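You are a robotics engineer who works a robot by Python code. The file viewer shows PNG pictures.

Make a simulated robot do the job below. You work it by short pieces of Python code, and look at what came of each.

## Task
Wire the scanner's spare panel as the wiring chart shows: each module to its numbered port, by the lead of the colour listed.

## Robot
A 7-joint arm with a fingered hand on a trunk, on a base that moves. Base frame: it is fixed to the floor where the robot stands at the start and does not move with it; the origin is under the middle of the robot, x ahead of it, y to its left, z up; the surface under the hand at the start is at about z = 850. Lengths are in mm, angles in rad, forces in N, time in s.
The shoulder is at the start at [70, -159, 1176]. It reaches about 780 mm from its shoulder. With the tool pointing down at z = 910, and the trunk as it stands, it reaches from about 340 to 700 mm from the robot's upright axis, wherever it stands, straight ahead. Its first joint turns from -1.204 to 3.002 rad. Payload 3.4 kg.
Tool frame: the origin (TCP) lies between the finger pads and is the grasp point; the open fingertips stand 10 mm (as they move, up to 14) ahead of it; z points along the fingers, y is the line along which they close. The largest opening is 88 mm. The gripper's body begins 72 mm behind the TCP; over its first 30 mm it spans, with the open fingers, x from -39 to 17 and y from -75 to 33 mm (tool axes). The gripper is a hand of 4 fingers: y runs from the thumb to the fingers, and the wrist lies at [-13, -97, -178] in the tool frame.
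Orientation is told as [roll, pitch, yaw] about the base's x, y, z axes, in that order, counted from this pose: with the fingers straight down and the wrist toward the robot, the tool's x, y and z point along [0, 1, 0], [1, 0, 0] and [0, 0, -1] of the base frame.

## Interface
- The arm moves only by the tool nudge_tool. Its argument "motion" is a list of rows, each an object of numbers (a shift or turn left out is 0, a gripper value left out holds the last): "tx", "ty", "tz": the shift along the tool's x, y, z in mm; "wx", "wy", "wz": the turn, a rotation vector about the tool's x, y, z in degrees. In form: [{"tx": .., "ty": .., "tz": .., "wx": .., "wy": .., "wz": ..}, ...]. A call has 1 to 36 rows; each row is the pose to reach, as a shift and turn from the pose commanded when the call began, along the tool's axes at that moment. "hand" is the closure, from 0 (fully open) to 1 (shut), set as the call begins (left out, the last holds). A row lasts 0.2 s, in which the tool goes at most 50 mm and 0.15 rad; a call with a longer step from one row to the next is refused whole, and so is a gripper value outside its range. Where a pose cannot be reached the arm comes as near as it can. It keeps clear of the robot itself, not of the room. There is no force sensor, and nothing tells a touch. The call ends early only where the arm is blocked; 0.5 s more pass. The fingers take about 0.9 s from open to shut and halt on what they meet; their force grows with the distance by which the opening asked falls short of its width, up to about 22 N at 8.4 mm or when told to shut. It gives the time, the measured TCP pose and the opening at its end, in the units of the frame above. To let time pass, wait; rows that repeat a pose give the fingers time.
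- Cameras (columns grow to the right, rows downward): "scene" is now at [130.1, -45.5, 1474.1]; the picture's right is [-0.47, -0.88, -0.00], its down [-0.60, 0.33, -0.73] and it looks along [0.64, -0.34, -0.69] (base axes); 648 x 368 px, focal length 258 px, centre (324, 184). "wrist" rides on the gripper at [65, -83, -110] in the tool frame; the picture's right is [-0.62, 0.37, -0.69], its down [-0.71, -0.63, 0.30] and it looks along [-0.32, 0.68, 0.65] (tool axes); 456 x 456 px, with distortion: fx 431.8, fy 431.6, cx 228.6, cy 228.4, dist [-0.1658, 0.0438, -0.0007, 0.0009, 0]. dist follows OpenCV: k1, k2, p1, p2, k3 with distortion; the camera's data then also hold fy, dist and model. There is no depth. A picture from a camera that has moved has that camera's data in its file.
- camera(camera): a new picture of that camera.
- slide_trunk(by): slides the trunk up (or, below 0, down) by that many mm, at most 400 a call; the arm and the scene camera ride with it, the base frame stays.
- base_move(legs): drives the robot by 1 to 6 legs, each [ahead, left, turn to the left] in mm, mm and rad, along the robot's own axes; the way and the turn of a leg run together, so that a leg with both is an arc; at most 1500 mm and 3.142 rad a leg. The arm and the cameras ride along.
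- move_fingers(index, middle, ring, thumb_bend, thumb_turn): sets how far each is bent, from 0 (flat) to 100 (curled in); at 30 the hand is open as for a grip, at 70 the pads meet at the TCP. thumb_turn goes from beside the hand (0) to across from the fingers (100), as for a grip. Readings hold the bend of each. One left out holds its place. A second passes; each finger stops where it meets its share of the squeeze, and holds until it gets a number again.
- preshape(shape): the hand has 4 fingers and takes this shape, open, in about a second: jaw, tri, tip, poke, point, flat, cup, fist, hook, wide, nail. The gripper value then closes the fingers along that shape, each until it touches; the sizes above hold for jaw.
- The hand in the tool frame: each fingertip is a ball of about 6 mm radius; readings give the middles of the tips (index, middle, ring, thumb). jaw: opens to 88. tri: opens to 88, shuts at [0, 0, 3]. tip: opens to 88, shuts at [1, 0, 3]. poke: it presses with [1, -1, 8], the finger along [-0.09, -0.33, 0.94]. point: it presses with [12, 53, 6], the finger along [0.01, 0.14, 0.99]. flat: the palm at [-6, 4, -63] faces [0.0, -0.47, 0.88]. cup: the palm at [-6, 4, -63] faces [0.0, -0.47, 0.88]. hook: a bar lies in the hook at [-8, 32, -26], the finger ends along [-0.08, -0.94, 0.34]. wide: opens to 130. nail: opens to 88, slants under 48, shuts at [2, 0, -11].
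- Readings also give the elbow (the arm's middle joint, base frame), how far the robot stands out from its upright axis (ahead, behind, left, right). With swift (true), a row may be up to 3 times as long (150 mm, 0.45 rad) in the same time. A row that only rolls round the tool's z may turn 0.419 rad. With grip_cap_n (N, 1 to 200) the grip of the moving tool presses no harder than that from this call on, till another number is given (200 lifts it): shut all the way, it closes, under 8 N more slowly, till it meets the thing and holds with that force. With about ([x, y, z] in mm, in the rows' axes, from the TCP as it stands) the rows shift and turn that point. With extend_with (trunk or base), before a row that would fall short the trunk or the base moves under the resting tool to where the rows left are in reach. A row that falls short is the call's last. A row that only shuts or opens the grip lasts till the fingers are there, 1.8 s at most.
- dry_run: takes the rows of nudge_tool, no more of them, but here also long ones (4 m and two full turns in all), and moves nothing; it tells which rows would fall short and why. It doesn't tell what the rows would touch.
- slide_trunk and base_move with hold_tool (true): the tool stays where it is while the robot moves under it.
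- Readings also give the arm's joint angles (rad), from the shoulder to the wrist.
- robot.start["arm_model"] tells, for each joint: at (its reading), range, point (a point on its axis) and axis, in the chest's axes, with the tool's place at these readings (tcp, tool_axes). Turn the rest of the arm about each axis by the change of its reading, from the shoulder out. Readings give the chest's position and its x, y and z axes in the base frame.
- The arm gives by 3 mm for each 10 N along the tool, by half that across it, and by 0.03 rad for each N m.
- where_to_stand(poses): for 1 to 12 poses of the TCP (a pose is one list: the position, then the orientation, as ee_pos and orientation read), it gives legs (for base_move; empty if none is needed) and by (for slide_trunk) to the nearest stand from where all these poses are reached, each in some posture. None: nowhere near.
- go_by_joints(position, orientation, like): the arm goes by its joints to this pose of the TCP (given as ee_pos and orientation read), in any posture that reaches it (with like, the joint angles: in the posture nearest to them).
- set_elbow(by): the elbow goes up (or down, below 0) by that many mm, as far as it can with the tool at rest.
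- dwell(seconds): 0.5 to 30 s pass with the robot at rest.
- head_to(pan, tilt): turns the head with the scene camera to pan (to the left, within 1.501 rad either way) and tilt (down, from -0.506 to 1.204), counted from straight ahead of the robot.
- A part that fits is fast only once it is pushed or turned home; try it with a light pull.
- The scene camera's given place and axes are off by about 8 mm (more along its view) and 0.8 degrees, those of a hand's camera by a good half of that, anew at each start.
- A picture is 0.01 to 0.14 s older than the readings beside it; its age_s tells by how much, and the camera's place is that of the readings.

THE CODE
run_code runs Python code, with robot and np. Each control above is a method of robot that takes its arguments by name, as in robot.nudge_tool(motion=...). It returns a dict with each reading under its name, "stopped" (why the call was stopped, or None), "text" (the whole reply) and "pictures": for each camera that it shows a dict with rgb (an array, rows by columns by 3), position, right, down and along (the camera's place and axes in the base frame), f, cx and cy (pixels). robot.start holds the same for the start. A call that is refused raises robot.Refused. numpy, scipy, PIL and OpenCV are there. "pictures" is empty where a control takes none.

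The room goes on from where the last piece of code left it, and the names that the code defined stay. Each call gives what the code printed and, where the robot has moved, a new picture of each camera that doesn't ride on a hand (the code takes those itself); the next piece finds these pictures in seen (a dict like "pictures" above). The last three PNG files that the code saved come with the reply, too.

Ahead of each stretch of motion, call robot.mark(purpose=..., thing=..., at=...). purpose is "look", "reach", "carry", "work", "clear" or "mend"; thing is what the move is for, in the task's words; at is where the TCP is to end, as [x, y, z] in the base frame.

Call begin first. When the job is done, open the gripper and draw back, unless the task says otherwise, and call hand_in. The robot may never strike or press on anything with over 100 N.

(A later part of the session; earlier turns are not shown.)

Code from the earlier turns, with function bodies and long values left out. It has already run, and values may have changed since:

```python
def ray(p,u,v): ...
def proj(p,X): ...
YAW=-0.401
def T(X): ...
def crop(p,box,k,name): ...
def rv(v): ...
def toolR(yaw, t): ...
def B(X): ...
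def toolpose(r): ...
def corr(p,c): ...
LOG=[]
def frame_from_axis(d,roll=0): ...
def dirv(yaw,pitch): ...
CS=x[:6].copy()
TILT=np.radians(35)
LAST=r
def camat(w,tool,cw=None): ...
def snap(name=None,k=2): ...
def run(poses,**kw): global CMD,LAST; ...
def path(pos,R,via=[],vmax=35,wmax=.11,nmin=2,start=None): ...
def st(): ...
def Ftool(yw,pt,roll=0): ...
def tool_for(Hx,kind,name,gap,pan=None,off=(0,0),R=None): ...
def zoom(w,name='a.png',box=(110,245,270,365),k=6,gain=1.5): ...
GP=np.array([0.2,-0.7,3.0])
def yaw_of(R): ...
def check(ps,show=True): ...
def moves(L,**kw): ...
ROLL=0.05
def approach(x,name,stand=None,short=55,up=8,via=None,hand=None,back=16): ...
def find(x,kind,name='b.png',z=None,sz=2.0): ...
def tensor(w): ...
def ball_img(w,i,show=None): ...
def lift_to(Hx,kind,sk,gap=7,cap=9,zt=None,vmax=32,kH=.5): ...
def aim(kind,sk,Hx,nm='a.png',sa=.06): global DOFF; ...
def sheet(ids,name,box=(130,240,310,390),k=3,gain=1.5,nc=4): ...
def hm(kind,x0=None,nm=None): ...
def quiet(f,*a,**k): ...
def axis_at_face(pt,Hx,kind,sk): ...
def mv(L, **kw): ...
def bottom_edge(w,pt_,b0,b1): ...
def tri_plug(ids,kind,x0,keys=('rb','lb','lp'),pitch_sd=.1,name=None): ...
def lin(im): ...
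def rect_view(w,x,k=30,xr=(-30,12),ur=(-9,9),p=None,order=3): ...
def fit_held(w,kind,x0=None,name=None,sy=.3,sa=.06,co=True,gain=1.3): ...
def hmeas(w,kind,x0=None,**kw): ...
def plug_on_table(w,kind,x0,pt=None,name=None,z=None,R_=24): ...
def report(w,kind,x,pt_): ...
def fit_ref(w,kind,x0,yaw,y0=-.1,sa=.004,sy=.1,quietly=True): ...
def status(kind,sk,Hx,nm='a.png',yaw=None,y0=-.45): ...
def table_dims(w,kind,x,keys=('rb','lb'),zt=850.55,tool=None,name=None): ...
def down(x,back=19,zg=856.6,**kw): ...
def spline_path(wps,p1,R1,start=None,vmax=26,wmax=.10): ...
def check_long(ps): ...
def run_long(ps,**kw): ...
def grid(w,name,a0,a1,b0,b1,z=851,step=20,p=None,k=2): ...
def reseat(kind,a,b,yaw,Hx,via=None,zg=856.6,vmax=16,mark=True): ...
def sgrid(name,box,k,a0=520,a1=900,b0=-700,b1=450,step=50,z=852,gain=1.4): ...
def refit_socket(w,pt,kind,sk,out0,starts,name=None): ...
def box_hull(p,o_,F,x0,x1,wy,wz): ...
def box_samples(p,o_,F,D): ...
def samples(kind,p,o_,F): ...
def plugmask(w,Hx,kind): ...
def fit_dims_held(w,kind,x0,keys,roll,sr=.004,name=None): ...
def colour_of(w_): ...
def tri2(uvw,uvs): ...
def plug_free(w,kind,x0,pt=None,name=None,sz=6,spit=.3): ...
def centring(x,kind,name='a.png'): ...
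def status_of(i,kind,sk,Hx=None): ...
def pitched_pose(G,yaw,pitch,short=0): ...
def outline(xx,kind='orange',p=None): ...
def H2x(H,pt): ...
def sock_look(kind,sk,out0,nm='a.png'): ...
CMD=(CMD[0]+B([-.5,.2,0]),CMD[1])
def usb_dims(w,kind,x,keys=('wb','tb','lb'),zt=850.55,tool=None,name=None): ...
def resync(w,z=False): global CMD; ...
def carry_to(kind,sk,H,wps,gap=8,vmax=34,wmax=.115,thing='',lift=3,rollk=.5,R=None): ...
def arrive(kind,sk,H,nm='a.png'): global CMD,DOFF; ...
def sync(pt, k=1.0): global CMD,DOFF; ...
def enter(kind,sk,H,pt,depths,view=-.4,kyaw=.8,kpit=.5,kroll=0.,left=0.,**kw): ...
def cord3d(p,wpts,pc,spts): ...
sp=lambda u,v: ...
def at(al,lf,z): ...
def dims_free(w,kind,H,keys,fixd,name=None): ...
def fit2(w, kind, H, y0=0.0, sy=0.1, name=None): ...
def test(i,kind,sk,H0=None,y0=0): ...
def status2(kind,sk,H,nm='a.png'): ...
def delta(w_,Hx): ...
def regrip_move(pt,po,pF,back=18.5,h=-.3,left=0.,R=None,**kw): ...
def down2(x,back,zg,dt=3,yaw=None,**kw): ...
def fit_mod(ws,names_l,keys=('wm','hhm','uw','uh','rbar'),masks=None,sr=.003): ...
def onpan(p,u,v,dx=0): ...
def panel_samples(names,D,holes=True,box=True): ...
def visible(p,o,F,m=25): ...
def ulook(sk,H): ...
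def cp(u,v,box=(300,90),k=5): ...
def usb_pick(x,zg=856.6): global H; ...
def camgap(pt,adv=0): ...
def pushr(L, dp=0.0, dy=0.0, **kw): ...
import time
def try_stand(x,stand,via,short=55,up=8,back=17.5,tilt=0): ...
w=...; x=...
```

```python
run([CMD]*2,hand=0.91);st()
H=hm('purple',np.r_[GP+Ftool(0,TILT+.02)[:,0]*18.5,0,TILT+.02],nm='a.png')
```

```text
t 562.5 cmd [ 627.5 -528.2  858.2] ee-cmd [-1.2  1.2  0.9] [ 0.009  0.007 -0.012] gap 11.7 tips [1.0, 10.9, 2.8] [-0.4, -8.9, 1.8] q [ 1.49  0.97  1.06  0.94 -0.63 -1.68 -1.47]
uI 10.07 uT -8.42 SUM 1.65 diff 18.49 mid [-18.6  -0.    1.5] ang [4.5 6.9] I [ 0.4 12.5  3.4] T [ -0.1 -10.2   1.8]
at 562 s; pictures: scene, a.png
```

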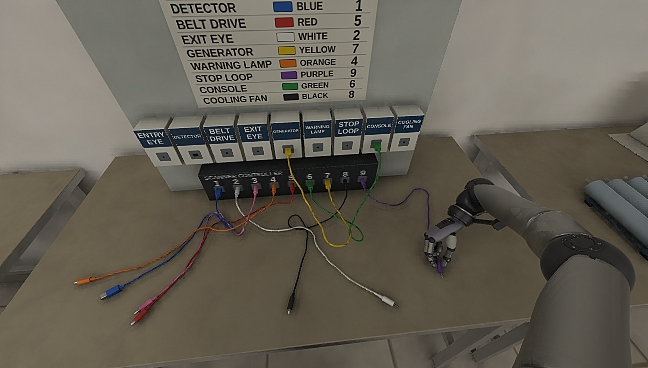

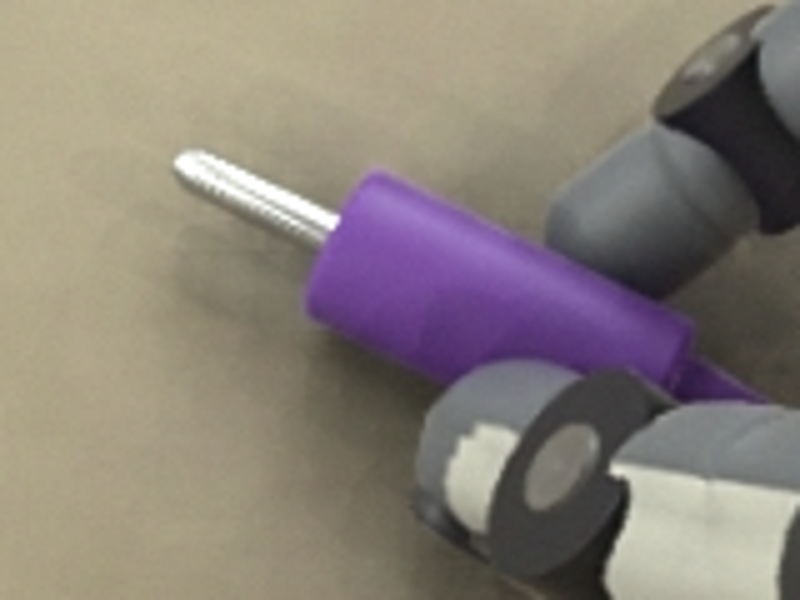

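```python
def pose_at(G,yaw_deg,dt=1.,roll=None):
    yw=np.radians(yaw_deg);R=rv(dirv(YAW+yw,0)*(ROLL if roll is None else roll))@toolR(YAW+yw,TILT+np.radians(dt));return B(np.array(G,float))-R@GP,R
p1,R1=pose_at((640,-432,876),12)
pre=[(CMD[0]+[0,0,3],CMD[1])]
ps=pre+spline_path([(610,-524,865,152),(590,-500,867,112),(592,-466,868,70),(612,-443,871,34)],p1,R1,start=pre[-1],vmax=26,wmax=.135)
if check(ps):
    robot.mark(purpose='carry',thing='purple lead to STOP LOOP module',at=tool_for(H,'purple','m7',-14)[0].tolist())
    run(ps);st();w=snap();zoom(w,'a.png',k=5)
```

```text
25 rows; every row is in reach | model end q [ 2.94  2.07 -0.43  2.48 -2.83 -1.72  2.46] margin 0.03
t 570.0 cmd [ 638.3 -433.2  878.3] ee-cmd [-1.2  0.6 -1.6] [ 0.005  0.002 -0.01 ] gap 9.2 tips [-0.1, 11.5, 3.5] [-0.4, -8.9, 1.8] q [ 0.63  1.29  1.95  2.44  0.21  1.65 -0.36]
at 570 s; pictures: scene, a.png
```

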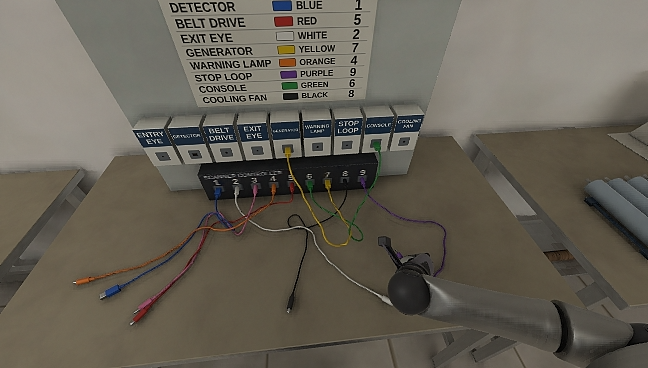

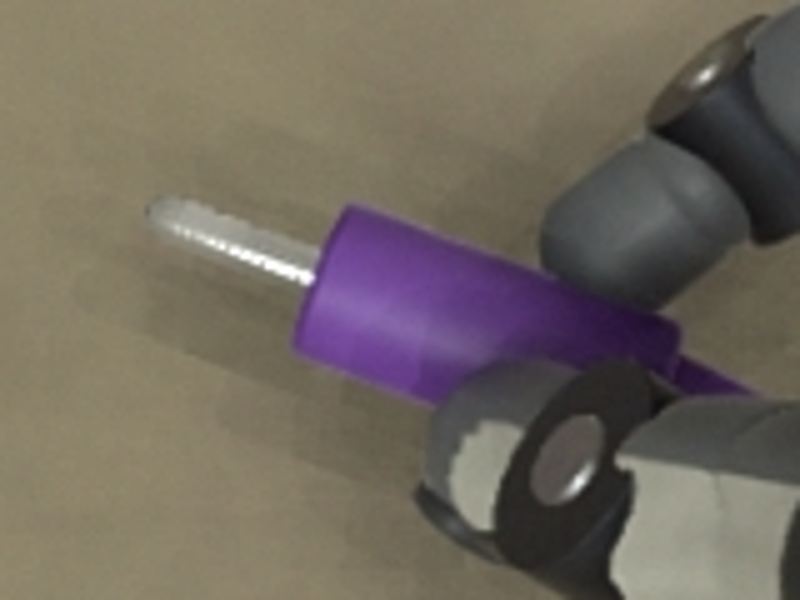

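```python
def hm0(w,kind,x0):
    x,uI,uT,e,a,b=hmeas(w,kind,x0)
    print('t',w['r']['t'],'SUM %.2f diff %.2f span %.1f'%(uI+uT,uI-uT,a[1]-b[1]),'mid',e.round(1),'ang',np.degrees([x[3],x[4]-TILT,*x[5:]]).round(1),'I',a.round(1),'T',b.round(1));return x
H=hm0(w,'purple',np.r_[GP+Ftool(0,TILT+.02)[:,0]*19,-.05,TILT+.04])
x_,sd,e,med=fit2(w,'purple',H,name='a.png');print(x_.round(2),np.degrees([x_[3],x_[4]-TILT]).round(1),e.round(1),med)
```

```text
t 570.0 SUM 4.05 diff 17.27 span 21.1 mid [-19.1  -0.    3.7] ang [-2.6  5. ] I [ 0.4 11.5  3.4] T [-0.2 -9.6  1.7]
[12.63 -0.25 17.25 -0.06  0.68  5.98 25.81 14.03  1.77] [-3.6  3.7] [-19.   -0.    3.6] 0.13839048511473012
at 570 s; pictures: a.png
```

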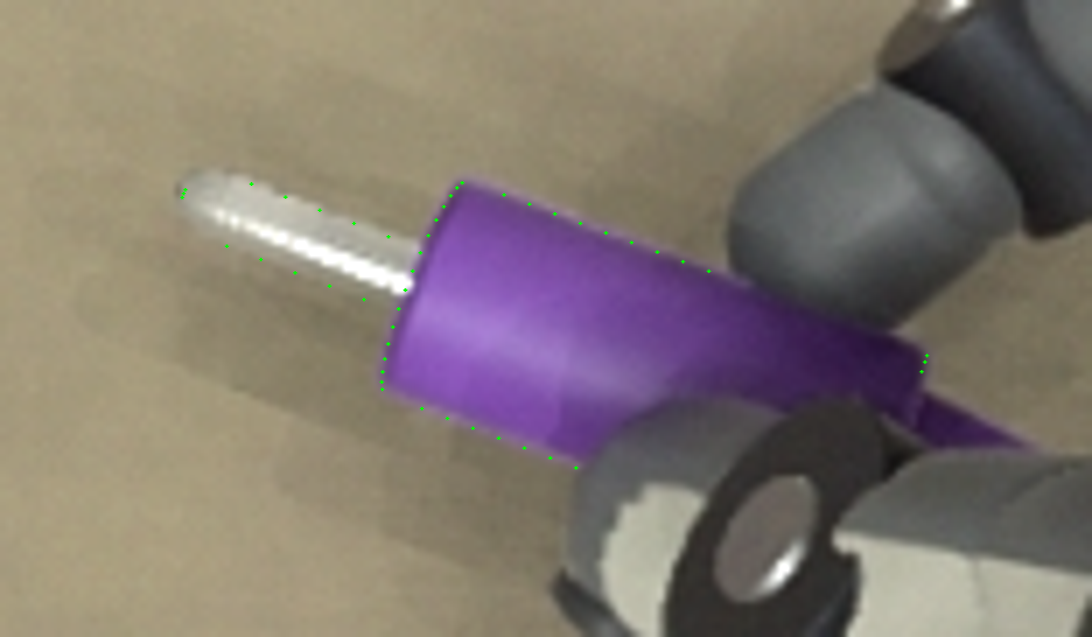

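```python
from PIL import Image
im=np.concatenate([np.concatenate([LOG[j]['rgb'] for j in (0,1,2)],1),np.concatenate([LOG[j]['rgb'] for j in (3,4,5)],1)],0)
Image.fromarray(im.astype(np.uint8)).resize((2052,1368),Image.LANCZOS).save('a.png')
for j in range(6):
    r=LOG[j]['r'];print(j,r['t'],T(np.array(r['ee_pos'])).round(1),r['orientation'],r['finger_gap'],r['fingertips'],r['bend'])
```

```text
0 11.1 [ 575.2  -63.4 1000.1] [0.695, 0.002, 1.167] 85.9 [[-0.5, 47.7, 2.2], [-8.2, -3.3, -39.0], [-20.5, -6.6, -47.3], [-0.5, -49.5, 1.4]] [31.0, 93.0, 95.0, 30.0, 97.0]
1 12.6 [619.2 -64.6 908.7] [0.703, -0.002, 1.176] 32.9 [[1.1, 20.5, -11.0], [-7.7, -3.0, -40.3], [-19.8, -5.8, -47.0], [1.3, -23.1, -11.9]] [66.0, 93.0, 95.0, 43.0, 100.0]
2 14.2 [585.7 -65.8 866.4] [0.695, -0.002, 1.192] 35.3 [[0.7, 24.6, -11.2], [-6.6, -3.0, -38.9], [-21.2, -5.7, -47.8], [0.9, -24.7, -10.8]] [62.0, 93.0, 95.0, 42.0, 100.0]
3 15.5 [570.8 -64.9 849.9] [0.699, -0.008, 1.176] 35.3 [[0.7, 24.6, -11.2], [-6.6, -3.0, -38.9], [-21.2, -5.7, -47.8], [0.9, -24.7, -10.8]] [62.0, 93.0, 95.0, 42.0, 100.0]
4 17.9 [583.4 -66.6 878.2] [0.621, 0.008, 1.165] 82.1 [[0.4, 49.5, 1.6], [-6.6, -3.0, -38.9], [-20.7, -6.4, -45.8], [0.5, -49.0, 2.1]] [31.0, 93.0, 95.0, 34.0, 96.0]
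5 19.3 [577.3 -67.9 868.8] [0.611, -0.001, 1.174] 28.9 [[-0.2, 18.7, 3.6], [-6.8, -2.7, -38.9], [-21.4, -6.4, -47.1], [-0.3, -20.1, 2.2]] [58.0, 93.0, 95.0, 57.0, 100.0]
at 570 s; pictures: none, as the robot has not moved
```

```python
crop({'rgb':im},(0,0,1368,912),1,'n.png') 
```

```text
at 570 s; pictures: n.png
```

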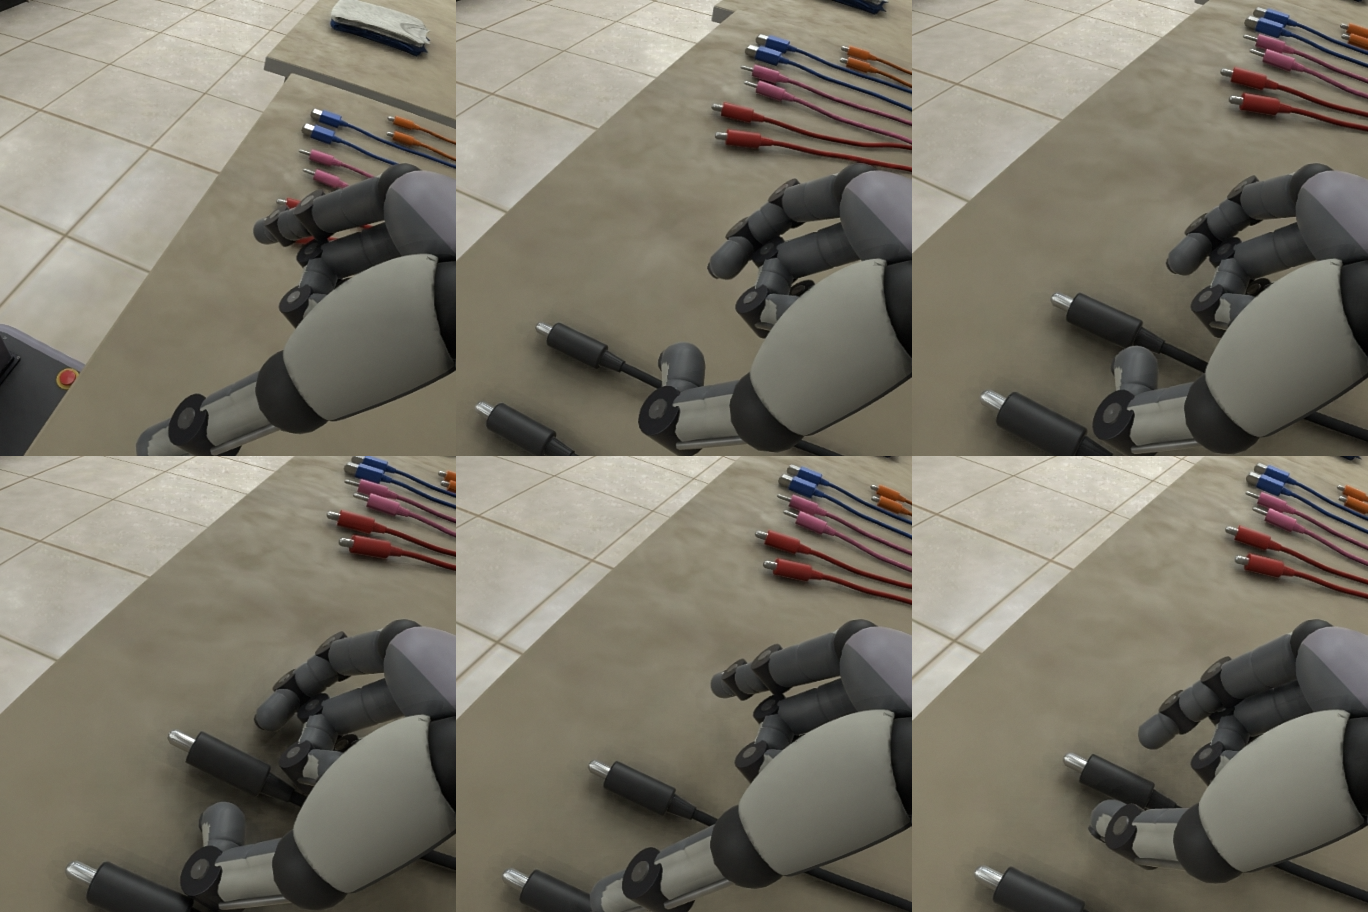

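```python
crop(LOG[-1],(0,0,456,456),2,'w.png')
w0=LOG[278];print(w0['r']['t'])
pcs=corr(seen['scene'],CS);crop(pcs,(260,90,520,340),5,'s.png')
```

```text
559.4
at 570 s; pictures: w.png, s.png
```

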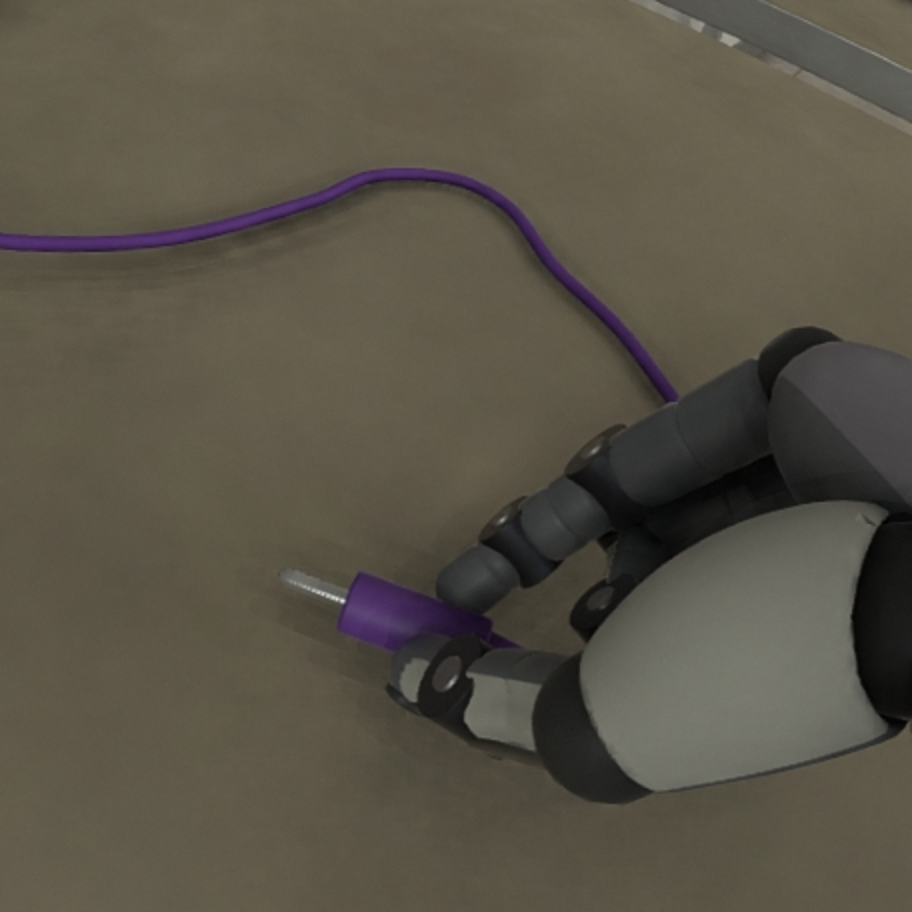

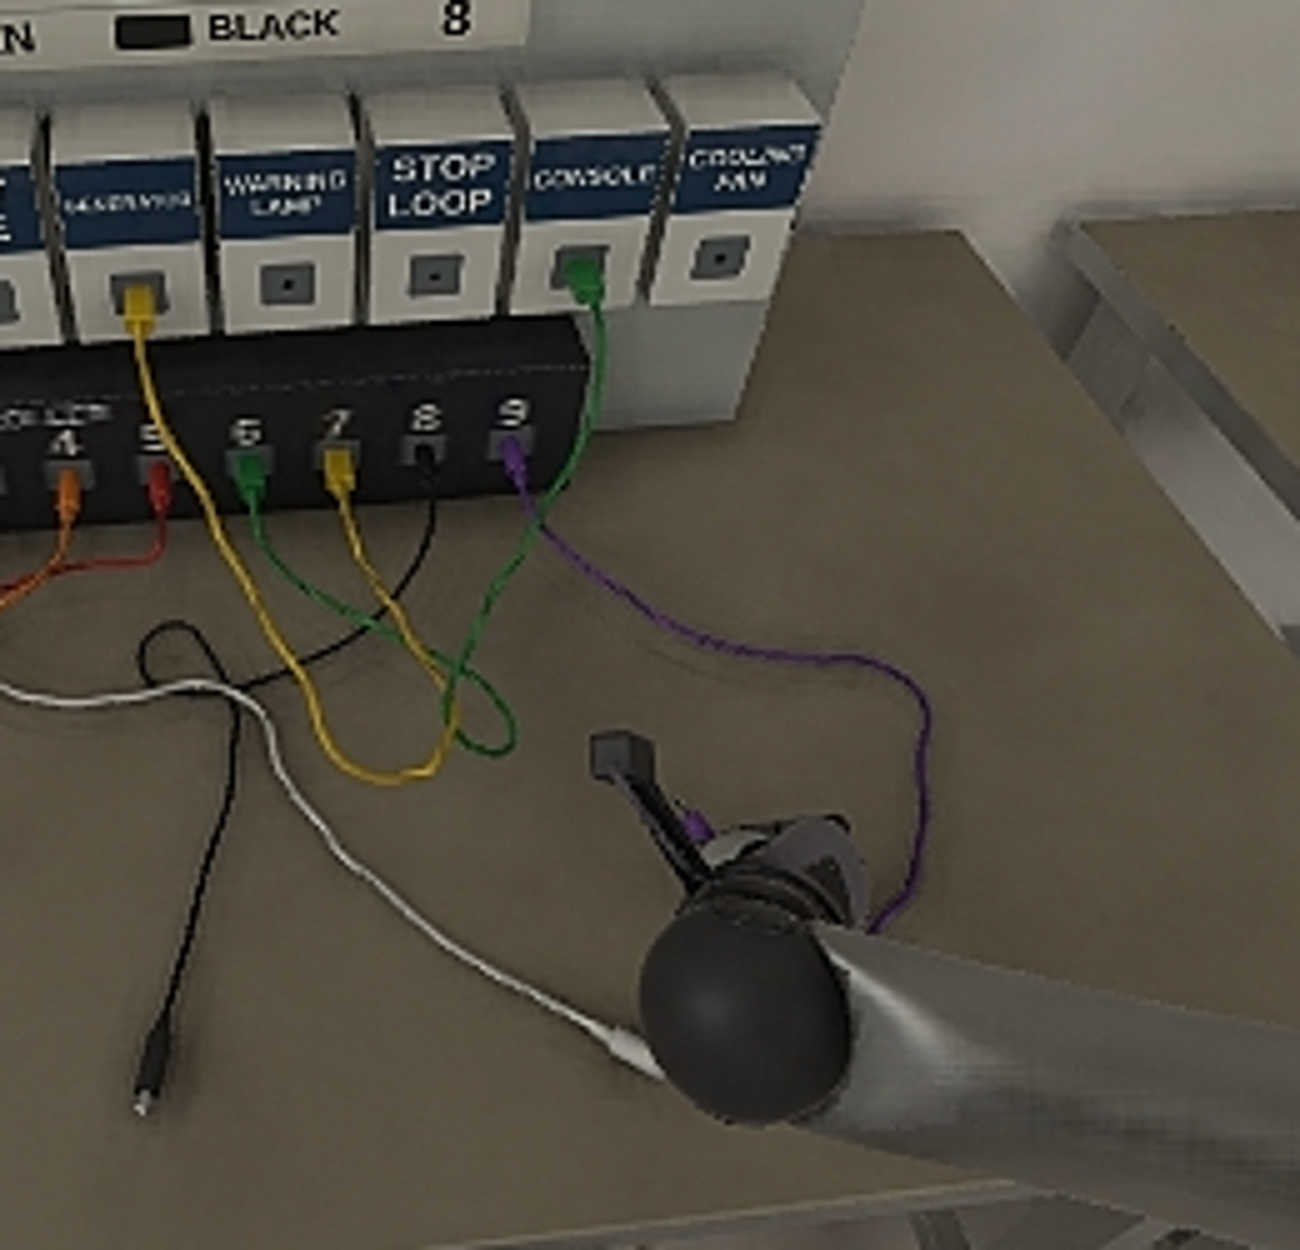

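```python
def cord3(p,wpts,pc,spts,zs=np.arange(852,1060,1.)):
    S=np.array(spts,float);S=np.concatenate([np.linspace(S[i],S[i+1],20) for i in range(len(S)-1)])
    for uv in wpts:
        o_,d_=ray(p,(uv[0]+.5)/2-.5,(uv[1]+.5)/2-.5);X=o_+d_*np.arange(60,700,1.)[:,None];X=X[X[:,2]>850];U=proj(pc,X)
        d=np.linalg.norm(U[:,None]-S[None],axis=2).min(1);i=d.argmin();print(uv,T(X[i]).round(),round(d[i],1))
c5=lambda L:[cp(u,v,(260,90)) for u,v in L]
p0=camat(w0,w0['tool'])
cord3(p0,[(680,140),(720,200),(820,232)],pcs,c5([(460,735),(480,752),(500,754),(514,738),(505,705),(475,675),(420,645),(370,620)]))
cord3(p0,[(750,90),(830,105),(905,115)],pcs,c5([(460,735),(447,715),(460,665),(490,595),(540,525),(590,430),(600,320)]))
print(T(toolpose(LAST)[0]).round(),LAST['joint angles'],LAST['elbow'],T(np.array(LAST['elbow'])).round())
```

```text
(680, 140) [ 680. -321.  914.] 0.1
(720, 200) [ 702. -315.  895.] 0.0
(820, 232) [ 737. -323.  901.] 0.2
(750, 90) [ 697. -305.  933.] 0.1
(830, 105) [ 721. -317.  942.] 0.2
(905, 115) [ 741. -329.  952.] 0.1
[ 637. -433.  877.] [0.634, 1.288, 1.948, 2.44, 0.211, 1.649, -0.363] [95.9, -714.8, 1077.1] [ 367. -621. 1077.]
at 570 s; pictures: none, as the robot has not moved
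```

```python
p1,R1=pose_at((684,-432,856.0),3)
ps=path(p1+[0,0,5],R1,via=[CMD[0]+B([30,3,-4])],vmax=18)+[(p1,R1)]
# dry run of what follows, too
Hc=H.copy();Hc[:3]=GP+Ftool(0,TILT+.03)@[19,0,-2.5];Hc[3]=-.03;Hc[4]=TILT+.03
keep=CMD;CMD=ps[-1];ps2=carry_to('purple','m7',Hc,[(695,-430,900,3),(722,-405,985,6),(765,-360,1032,6),(815,-334,1037,3)],gap=6,vmax=42,wmax=.12);CMD=keep
check(ps+ps2+[tool_for(Hc,'purple','m7',-24,R=ps2[-1][1])])
if check(ps,False):
    run(ps);st();w=snap();zoom(w,'a.png',k=5)
```

```text
18 rows; every row is in reach | model end q [ 1.49  0.38  1.78  1.25  0.6   1.8  -0.62] margin 0.03
t 571.8 cmd [ 682.1 -432.9  858.3] ee-cmd [0.3 1.  2.4] [ 0.001  0.    -0.008] gap 9.4 tips [0.5, 9.9, 3.1] [-0.4, -8.9, 1.8] q [ 0.7   1.08  1.95  2.21  0.24  1.76 -0.34]
at 572 s; pictures: scene, a.png
```

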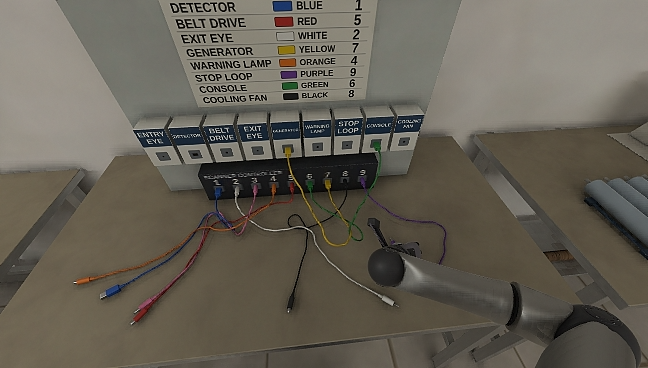

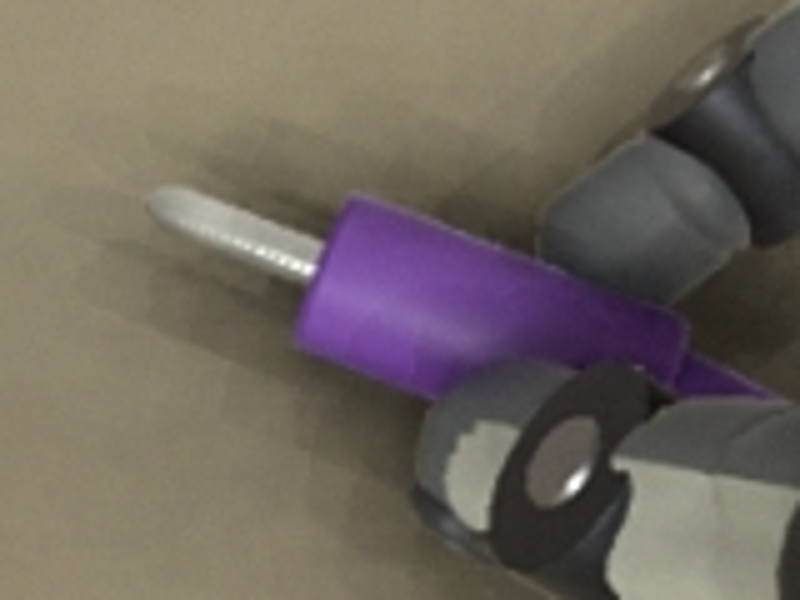

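```python
H=hm0(w,'purple',H)
x_,sd,e,med=fit2(w,'purple',H);print(x_.round(2),np.degrees([x_[3],x_[4]-TILT]).round(1),e.round(1),med)
```

```text
t 571.8 SUM 2.03 diff 16.99 span 20.9 mid [-18.3  -0.5   1.1] ang [-2.5  4. ] I [ 0.5 11.   3.5] T [ 0.  -9.8  1.9]
[13.54 -0.33 15.56 -0.05  0.67  6.13 25.95 14.05  1.7 ] [-2.8  3.1] [-18.4  -0.    1.9] 0.12953077596335694
at 572 s; pictures: none, as the robot has not moved
```

```python
moves([(0,0,-.6)]*2,hand=0.946);st();w=snap();zoom(w,'a.png',k=5)
H=hm0(w,'purple',H)
```

```text
t 572.8 cmd [ 682.1 -432.9  857.7] ee-cmd [0.3 1.3 3.2] [ 0.001  0.    -0.008] gap 7.4 tips [0.5, 9.9, 3.1] [0.9, -8.7, 1.8] q [ 0.7   1.08  1.95  2.21  0.24  1.76 -0.34]
t 572.8 SUM 2.83 diff 15.51 span 19.1 mid [-18.3  -0.3   2.1] ang [-0.7  7. ] I [ 0.5 10.9  3.5] T [ 0.3 -8.2  2. ]
at 573 s; pictures: scene, a.png
```

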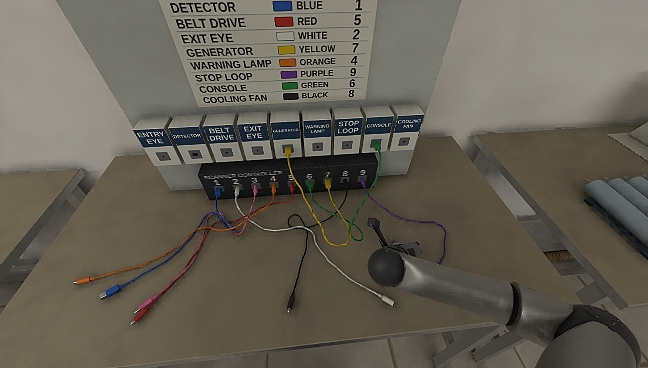

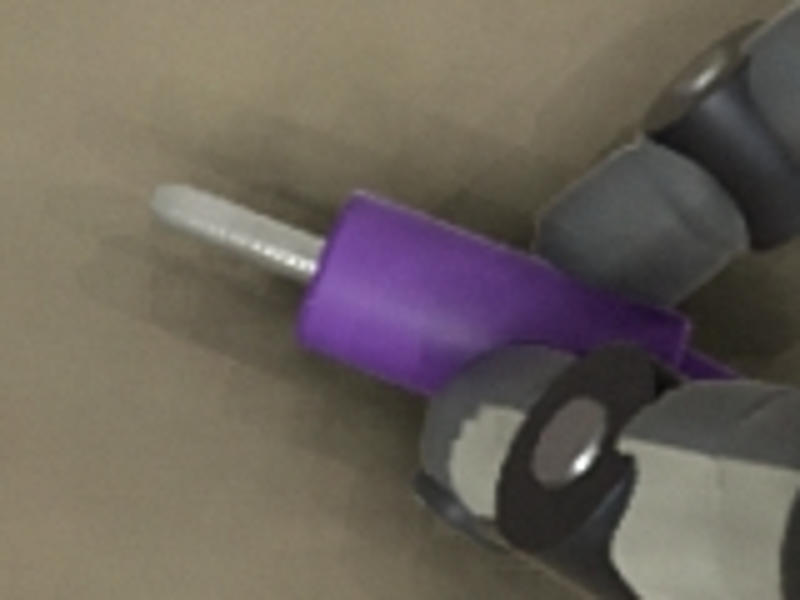

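```python
p1,R1=pose_at((690,-431,878),3)
run([(CMD[0]+[0,0,5],CMD[1]),(p1,R1)]);st();w=snap();zoom(w,'a.png',k=5)
```

```text
t 573.8 cmd [ 688.1 -431.9  880.3] ee-cmd [ 0.1  1.8 -2.3] [ 0.004  0.005 -0.007] gap 6.6 tips [0.5, 9.9, 3.1] [0.0, -10.0, 3.8] q [ 0.75  1.08  1.96  2.23  0.29  1.79 -0.37]
at 574 s; pictures: scene, a.png
```

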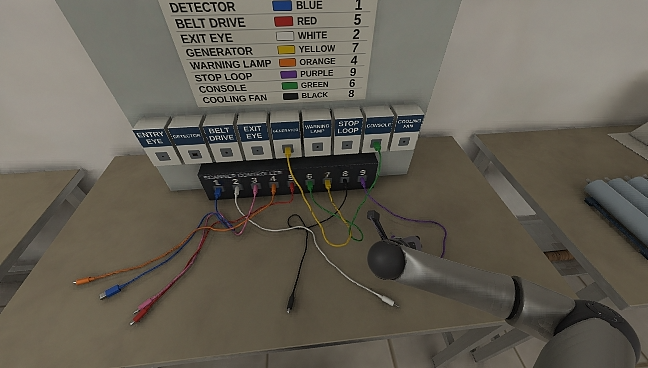

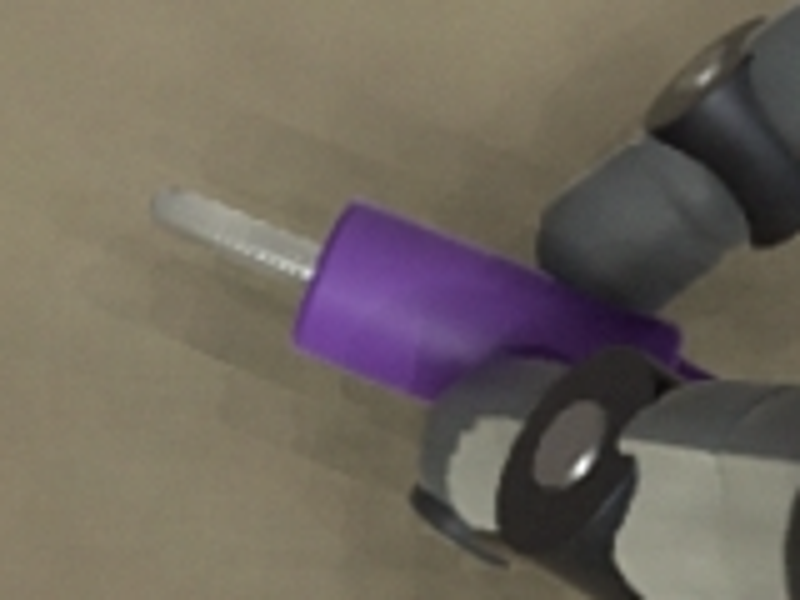

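```python
H=hm0(w,'purple',H)
x_,sd,e,med=fit2(w,'purple',H);print(x_.round(2),np.degrees([x_[3],x_[4]-TILT]).round(1),e.round(1),med)
```

```text
t 573.8 SUM 4.66 diff 15.96 span 19.6 mid [-19.1   0.1   4.4] ang [0.3 7. ] I [ 0.6 11.   3.5] T [ 0.1 -8.6  2. ]
[12.39  0.64 17.79 -0.03  0.69  5.84 25.83 14.03  1.79] [-1.7  4.6] [-18.9  -0.    3.9] 0.11806455517203139
at 574 s; pictures: none, as the robot has not moved
```

```python
t0=time.time()
def kind_of(j):
    return 'barrel' if j<31 else 'jack' if j<57 else 'red' if j<113 else 'pink'
for j in list(range(21,26))+list(range(33,37))+list(range(40,44))+list(range(58,70))+list(range(75,82))+list(range(90,98))+list(range(115,126)):
    w_=LOG[j]
    if w_['r']['finger_gap']>14 or 'cmd' not in w_:continue
    k=kind_of(j)
    try:x_,uI,uT,e,a,b=hmeas(w_,k,None)
    except Exception as ex:continue
    cc=w_['cmd'];G=T(cc[0]+cc[1]@GP);ft=w_['r']['fingertips']
    print(j,k,w_['r']['t'],G.round(0),'yaw %.0f'%np.degrees(yaw_of(cc[1])),'SUM %.2f span %.1f back %.1f'%(uI+uT,a[1]-b[1],-e[0]),'Iy %.1f Ty %.1f'%(a[1],b[1]),w_['r']['bend'][0],w_['r']['bend'][3],ft[3])
print(time.time()-t0)
```

```text
21 barrel 47.9 [ 836. -317.  857.] yaw -34 SUM 0.75 span 20.0 back 15.9 Iy 6.7 Ty -13.3 68.0 64.0 [1.4, -12.3, 1.7]
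22 barrel 49.0 [ 836. -317.  854.] yaw -34 SUM 0.96 span 19.1 back 16.0 Iy 5.8 Ty -13.3 69.0 64.0 [1.4, -12.3, 1.7]
23 barrel 50.9 [ 875. -332.  902.] yaw -1 SUM 0.51 span 20.3 back 15.9 Iy 6.7 Ty -13.6 67.0 64.0 [-0.4, -12.6, 2.1]
24 barrel 52.1 [ 879. -333.  901.] yaw -1 SUM 0.81 span 19.7 back 15.8 Iy 6.2 Ty -13.5 68.0 64.0 [-0.4, -12.6, 2.1]
25 barrel 53.3 [ 883. -333.  901.] yaw -1 SUM 1.69 span 19.2 back 15.5 Iy 7.0 Ty -12.2 68.0 65.0 [0.0, -11.2, 1.6]
33 jack 70.3 [ 532. -359.  855.] yaw 180 SUM 1.78 span 20.1 back 15.3 Iy 11.2 Ty -8.9 66.0 67.0 [-0.3, -10.0, 2.3]
34 jack 75.9 [867.  -4. 902.] yaw 0 SUM 3.60 span 20.1 back 15.4 Iy 11.0 Ty -9.2 66.0 68.0 [-0.3, -10.0, 2.3]
35 jack 77.4 [875.  -5. 900.] yaw -2 SUM 3.78 span 20.2 back 15.4 Iy 11.0 Ty -9.2 66.0 68.0 [-0.3, -10.0, 2.3]
36 jack 78.8 [881.  -5. 903.] yaw -2 SUM 4.18 span 19.4 back 15.3 Iy 10.5 Ty -8.8 66.0 68.0 [0.1, -7.3, 2.7]
40 jack 87.0 [866.   6. 855.] yaw 33 SUM 2.54 span 17.8 back 15.6 Iy 8.5 Ty -9.3 68.0 67.0 [-0.3, -8.6, 1.6]
41 jack 89.8 [870.  -6. 902.] yaw -1 SUM 3.02 span 19.0 back 15.4 Iy 8.1 Ty -10.8 67.0 66.0 [0.2, -10.0, 2.0]
42 jack 90.9 [875.  -7. 903.] yaw -4 SUM 3.40 span 18.6 back 15.5 Iy 8.1 Ty -10.5 68.0 66.0 [0.2, -10.0, 2.0]
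43 jack 92.1 [880.  -5. 904.] yaw -4 SUM 3.59 span 18.8 back 15.5 Iy 8.3 Ty -10.5 67.0 66.0 [0.2, -10.0, 2.0]
58 red 118.9 [595. 140. 856.] yaw 202 SUM 1.73 span 19.9 back 15.8 Iy 7.9 Ty -12.0 68.0 65.0 [0.3, -11.6, 0.7]
59 red 120.2 [595. 140. 868.] yaw 202 SUM 1.94 span 21.0 back 15.9 Iy 8.3 Ty -12.7 67.0 65.0 [0.1, -12.7, 1.7]
60 red 124.3 [669.  42. 943.] yaw 100 SUM 1.98 span 19.9 back 15.8 Iy 8.0 Ty -11.9 66.0 65.0 [-0.1, -11.2, 1.6]
61 red 127.8 [725.  10. 863.] yaw 10 SUM 2.63 span 20.0 back 15.9 Iy 7.9 Ty -12.0 66.0 65.0 [0.5, -10.2, 1.5]
62 red 129.0 [725.  10. 855.] yaw 10 SUM 1.70 span 21.6 back 15.8 Iy 8.9 Ty -12.8 68.0 64.0 [0.1, -11.4, 2.2]
63 red 132.1 [ 874. -170.  902.] yaw -2 SUM 2.03 span 12.9 back 21.8 Iy 5.2 Ty -7.8 71.0 66.0 [0.9, -7.0, 0.7]
64 red 132.1 [ 874. -170.  902.] yaw -2 SUM 5.35 span 12.9 back 21.8 Iy 5.2 Ty -7.8 71.0 66.0 [0.9, -7.0, 0.7]
66 red 138.5 [ 861. -149.  855.] yaw 66 SUM 0.96 span 19.5 back 14.5 Iy 8.9 Ty -10.6 66.0 67.0 [0.3, -10.0, 2.7]
67 red 139.9 [ 861. -149.  863.] yaw 66 SUM 1.45 span 19.8 back 14.4 Iy 9.6 Ty -10.2 67.0 67.0 [-0.2, -9.4, 1.8]
68 red 139.9 [ 861. -149.  863.] yaw 66 SUM 1.46 span 19.8 back 14.5 Iy 9.6 Ty -10.2 67.0 67.0 [-0.2, -9.4, 1.8]
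69 red 143.9 [ 875. -168.  903.] yaw -3 SUM 2.39 span 18.6 back 14.7 Iy 9.0 Ty -9.7 66.0 67.0 [1.3, -8.7, 2.4]
75 red 153.8 [ 872. -129.  855.] yaw 54 SUM 2.53 span 19.5 back 17.5 Iy 9.3 Ty -10.2 67.0 66.0 [-0.5, -10.6, 2.0]
76 red 155.0 [ 872. -129.  855.] yaw 54 SUM 1.88 span 20.4 back 17.6 Iy 9.1 Ty -11.3 66.0 66.0 [0.5, -11.1, 2.3]
77 red 156.0 [ 872. -129.  854.] yaw 54 SUM 2.24 span 20.9 back 17.4 Iy 9.5 Ty -11.4 66.0 67.0 [1.7, -10.6, 3.1]
78 red 157.0 [ 872. -129.  854.] yaw 54 SUM 2.20 span 17.7 back 17.5 Iy 7.8 Ty -10.0 66.0 67.0 [1.7, -10.1, 1.8]
79 red 158.2 [ 872. -129.  866.] yaw 54 SUM 2.54 span 19.7 back 17.5 Iy 8.7 Ty -11.0 66.0 66.0 [-0.4, -10.0, 1.6]
80 red 161.0 [ 873. -169.  904.] yaw -1 SUM 2.81 span 19.9 back 17.7 Iy 9.1 Ty -10.8 66.0 66.0 [1.4, -10.1, 2.3]
81 red 161.0 [ 873. -169.  904.] yaw -1 SUM 2.83 span 19.9 back 17.7 Iy 9.1 Ty -10.8 66.0 66.0 [1.4, -10.1, 2.3]
90 red 171.4 [ 865. -144.  856.] yaw 50 SUM 1.45 span 14.1 back 21.3 Iy 4.6 Ty -9.5 68.0 68.0 [-0.6, -10.3, 3.3]
91 red 171.4 [ 865. -144.  856.] yaw 50 SUM 1.07 span 14.4 back 19.0 Iy 4.6 Ty -9.8 68.0 68.0 [-0.6, -10.3, 3.3]
92 red 173.2 [ 865. -144.  863.] yaw 50 SUM 4.25 span 3.6 back 22.3 Iy -1.1 Ty -4.7 71.0 70.0 [-0.7, -6.4, 3.1]
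94 red 179.9 [ 874. -133.  857.] yaw 52 SUM 1.66 span 21.2 back 18.7 Iy 7.9 Ty -13.3 67.0 65.0 [0.3, -11.8, 0.7]
95 red 181.2 [ 874. -133.  865.] yaw 52 SUM 2.09 span 20.8 back 18.7 Iy 7.9 Ty -12.9 67.0 65.0 [0.3, -11.8, 0.7]
96 red 184.5 [ 872. -170.  902.] yaw -3 SUM 2.16 span 20.7 back 18.9 Iy 7.9 Ty -12.8 67.0 65.0 [0.3, -11.8, 0.7]
97 red 185.5 [ 879. -170.  902.] yaw -3 SUM 2.13 span 20.7 back 18.7 Iy 7.9 Ty -12.8 67.0 65.0 [0.3, -11.8, 0.7]
115 pink 212.7 [582. 270. 857.] yaw 183 SUM 2.02 span 21.1 back 17.5 Iy 7.2 Ty -13.9 69.0 63.0 [0.0, -13.7, 1.8]
116 pink 219.7 [812. 100. 920.] yaw 12 SUM 3.63 span 20.0 back 17.4 Iy 6.7 Ty -13.3 68.0 64.0 [1.9, -11.4, 2.5]
117 pink 224.1 [858. 100. 857.] yaw 5 SUM 1.88 span 22.4 back 15.7 Iy 7.5 Ty -14.9 68.0 63.0 [0.2, -14.0, 2.2]
118 pink 225.3 [856. 100. 857.] yaw -9 SUM 1.70 span 27.4 back 15.4 Iy 10.1 Ty -17.3 67.0 61.0 [0.2, -15.5, 1.4]
120 pink 228.9 [854. 103. 857.] yaw -30 SUM 2.85 span 20.4 back 16.5 Iy 10.1 Ty -10.3 68.0 66.0 [0.7, -10.1, 1.6]
121 pink 230.3 [854. 103. 856.] yaw -30 SUM 2.33 span 22.4 back 16.5 Iy 11.1 Ty -11.2 66.0 65.0 [1.2, -10.6, 2.1]
122 pink 231.8 [854. 103. 863.] yaw -30 SUM 2.61 span 20.7 back 16.3 Iy 10.0 Ty -10.7 66.0 66.0 [-0.7, -8.7, 1.4]
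123 pink 235.8 [869. -60. 902.] yaw -0 SUM 4.71 span 19.5 back 16.3 Iy 10.3 Ty -9.1 66.0 68.0 [-0.1, -8.8, 2.8]
124 pink 237.3 [874. -59. 903.] yaw 4 SUM 4.85 span 19.5 back 16.5 Iy 10.3 Ty -9.1 66.0 68.0 [-0.1, -8.8, 2.8]
125 pink 238.1 [877. -59. 903.] yaw 4 SUM 4.61 span 19.8 back 16.5 Iy 10.3 Ty -9.4 66.0 68.0 [-0.1, -8.8, 2.8]
98.50596642494202
at 574 s; pictures: none, as the robot has not moved
```

```python
def fingers(**kw):
    global LAST
    LAST=robot.move_fingers(**kw)
    if LAST['stopped']:print('STOPPED',LAST['text'])
    print('bend',LAST['bend'],end=' ');st()
p1,R1=pose_at((700,-431,856.2),3,roll=.02)
robot.mark(purpose='mend',thing='purple plug, slipping in the pinch',at=p1.tolist())
run([(p1+B([-2,0,6]),R1),(p1,R1)]);st()
fingers(index=70,thumb_bend=65)
w=snap();zoom(w,'a.png',k=5)
H=hm0(w,'purple',H)
```

```text
t 574.7 cmd [ 698.1 -431.8  858.5] ee-cmd [0.  1.8 2.1] [ 0.004 -0.005 -0.009] gap 6.0 tips [-0.4, 10.8, 2.7] [0.4, -9.3, 3.8] q [ 0.71  1.03  1.96  2.15  0.21  1.77 -0.38]
bend [70.0, 97.0, 99.0, 59.0, 100.0] t 575.9 cmd [ 698.1 -431.8  858.5] ee-cmd [-2.1  0.6  0.6] [ 0.009 -0.001 -0.01 ] gap 7.8 tips [4.3, 3.3, 2.5] [2.2, -19.9, 2.4] q [ 0.71  1.03  1.96  2.15  0.22  1.76 -0.38]
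t 575.9 SUM -3.63 diff 19.63 span 23.6 mid [-18.2   0.2  -3.2] ang [2.  4.1] I [2.5 4.  4.9] T [  0.7 -19.5   2.4]
at 576 s; pictures: scene, a.png
```

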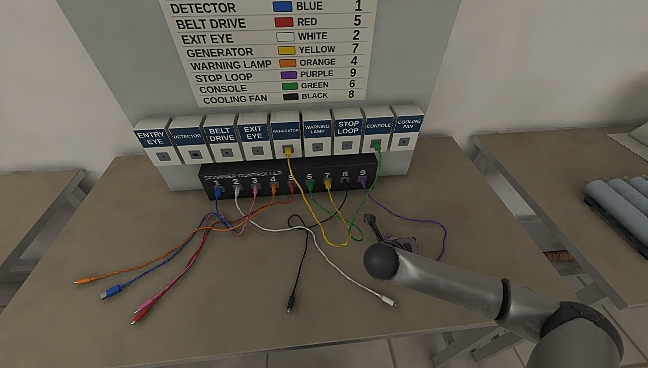

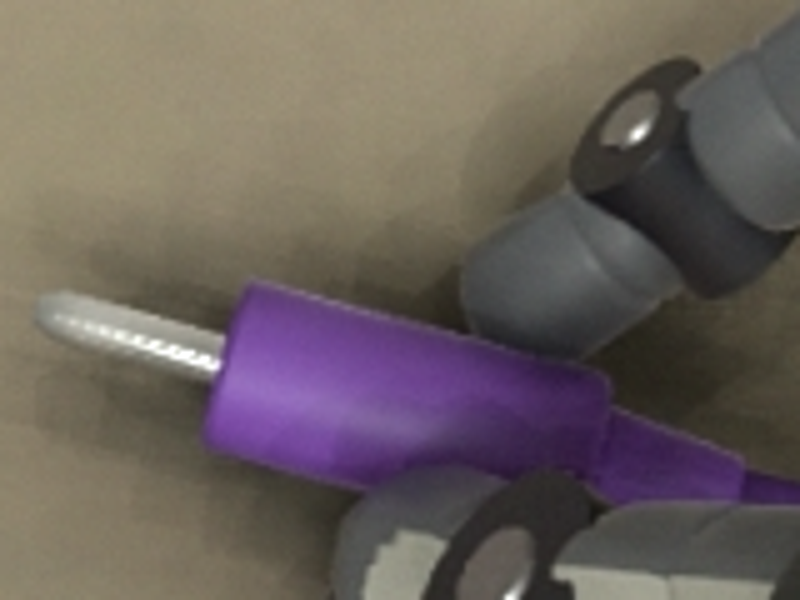

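```python
print(LAST['text'][:900])
H=fit_held(w,'purple',H,name='a.png');crop(w,(100,200,340,440),4,'w.png')
x_,sd,e,med=fit2(w,'purple',H,sy=5);print(x_.round(2),np.degrees([x_[3],x_[4]-TILT]).round(1),e.round(1),med)
x0=H2x(H,w['tool']);x2,med=plug_on_table(w,'purple',x0,R_=6)
ee=toolpose(LAST);ft=np.array(LAST['fingertips'])
Fq=frame_from_axis(dirv(x2[3],0))
for i in (0,3):print((Fq.T@(T(w['tool'][0]+w['tool'][1]@ft[i])-x2[:3])).round(1))
```

```text
t: 575.9
ee_pos: [472.5, -668.7, 859.1]
orientation: [0.63, 0.029, -1.929]
finger_gap: 7.8
shape: fingers
bend: [70.0, 97.0, 99.0, 59.0, 100.0]
fingertips: [[4.3, 3.3, 2.5], [-8.7, -3.8, -45.3], [-21.0, -4.6, -52.1], [2.2, -19.9, 2.4]]
joint angles: [0.709, 1.026, 1.96, 2.147, 0.215, 1.763, -0.382]
elbow: [154.5, -694.8, 1039.9]
trunk travel left (down, up): [-780.0, 60.0]
robot x, y, heading: [129.1, -272.9, -0.402]
stands out: [484.0, 257.0, 254.0, 455.0]
chest position: [131.2, -271.6, 1156.8]
chest axes: [[0.9204, -0.3909, 0.0009], [0.3909, 0.9204, 0.0011], [-0.0012, -0.0007, 1.0]]
head pan, tilt: [-0.101, 0.799]
held [13.86 -8.41 19.28] yaw,pitch(,roll) [-1.1  7.6] mid in plug [-19.6  -0.3   3.2] span 23.6 n 45 med 0.34
[13.83 -9.24 18.88 -0.09  0.79  6.31 25.62 14.01  1.7 ] [-5.4 10.3] [-19.5   0.3   2.1] 0.1877974638095401
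plug [ 718.9 -418.2  856.8] yaw,pitch [14.4 -0.5] n 53 med 0.13
[-20.1 -11.8   2.4]
[-17.1  11.3   1.8]
at 576 s; pictures: a.png, w.png
```

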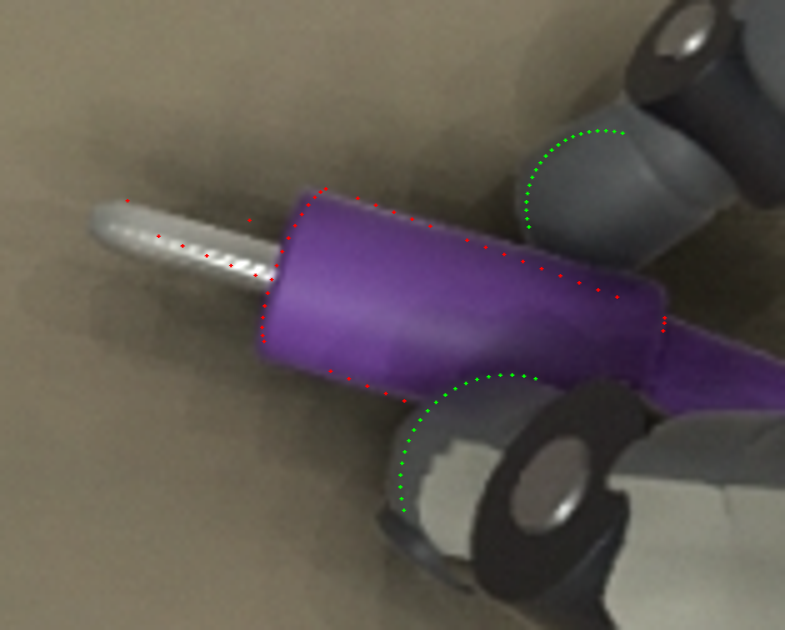

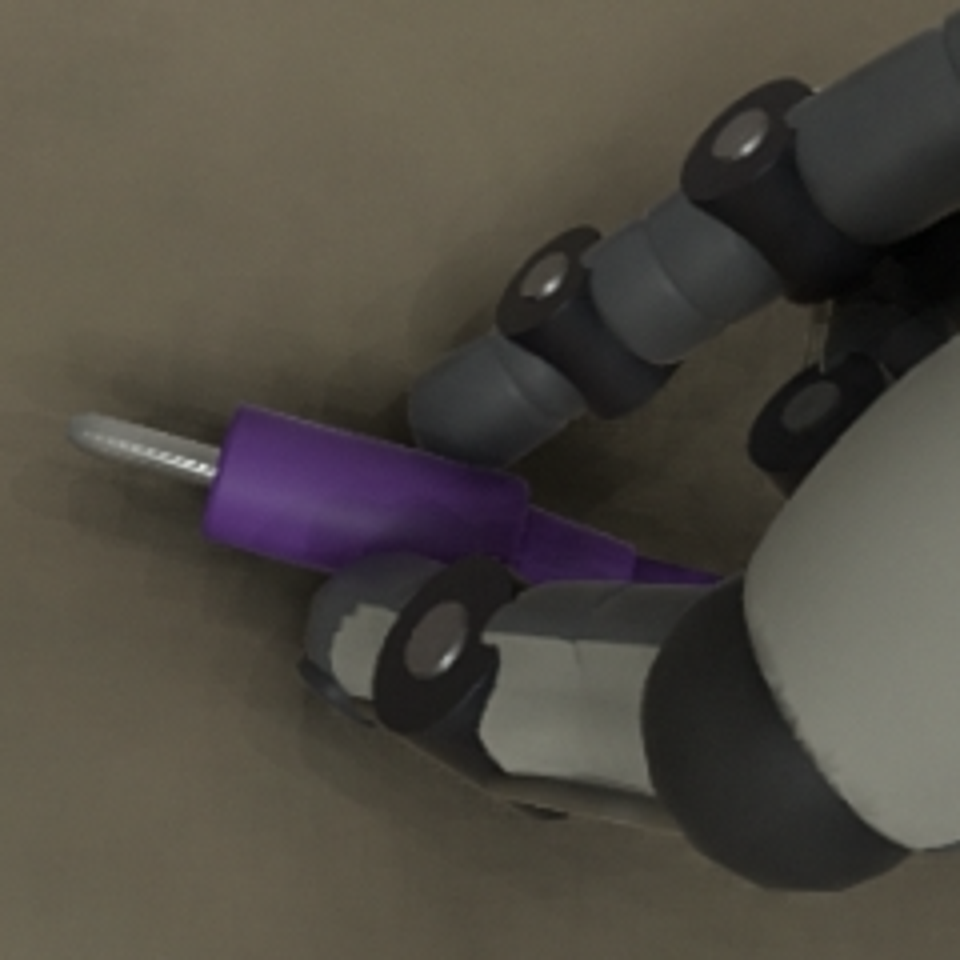

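```python
def down3(x,back,zg,dt=1,roll=.02,right=1.5,yaw=None,lift=0,**kw):
    yw=x[3] if yaw is None else yaw
    G=x[:3]-dirv(x[3],0)*back+dirv(x[3]-np.pi/2,0)*right;G[2]=zg
    p1,R1=pose_at(G,np.degrees(yw),dt,roll);dz=CMD[0][2]-p1[2]
    if lift:ps=path(p1,R1,via=[(CMD[0]+p1)/2+[0,0,2*lift]],vmax=8,wmax=.07,nmin=4)
    else:ps=path(p1,R1,via=[p1+[0,0,min(22,dz*.6)]],vmax=15,wmax=.1)
    if check(ps,False):run(ps,**kw);st();return True
down3(x2,18.5,856.2,dt=2,yaw=np.radians(12),lift=2,hand=0.80)
print(LAST['shape']);x3=centring(x2,'purple');w=LOG[-1]
```

```text
t 577.4 cmd [ 699.6 -425.4  858.5] ee-cmd [0.8 1.4 0.1] [ 0.008  0.004 -0.011] gap 19.8 tips [1.0, 10.0, 1.8] [1.5, -16.5, 2.0] q [ 0.71  1.1   1.93  2.19  0.18  1.61 -0.44]
tip
plug [ 719.9 -413.9  857.4] yaw,pitch [21.4 -0.6] n 47 med 0.16
I [-22.3 -14.3  -1.6] T [-18.3  11.8   0. ] hand yaw 12.0
at 578 s; pictures: scene, a.png
```

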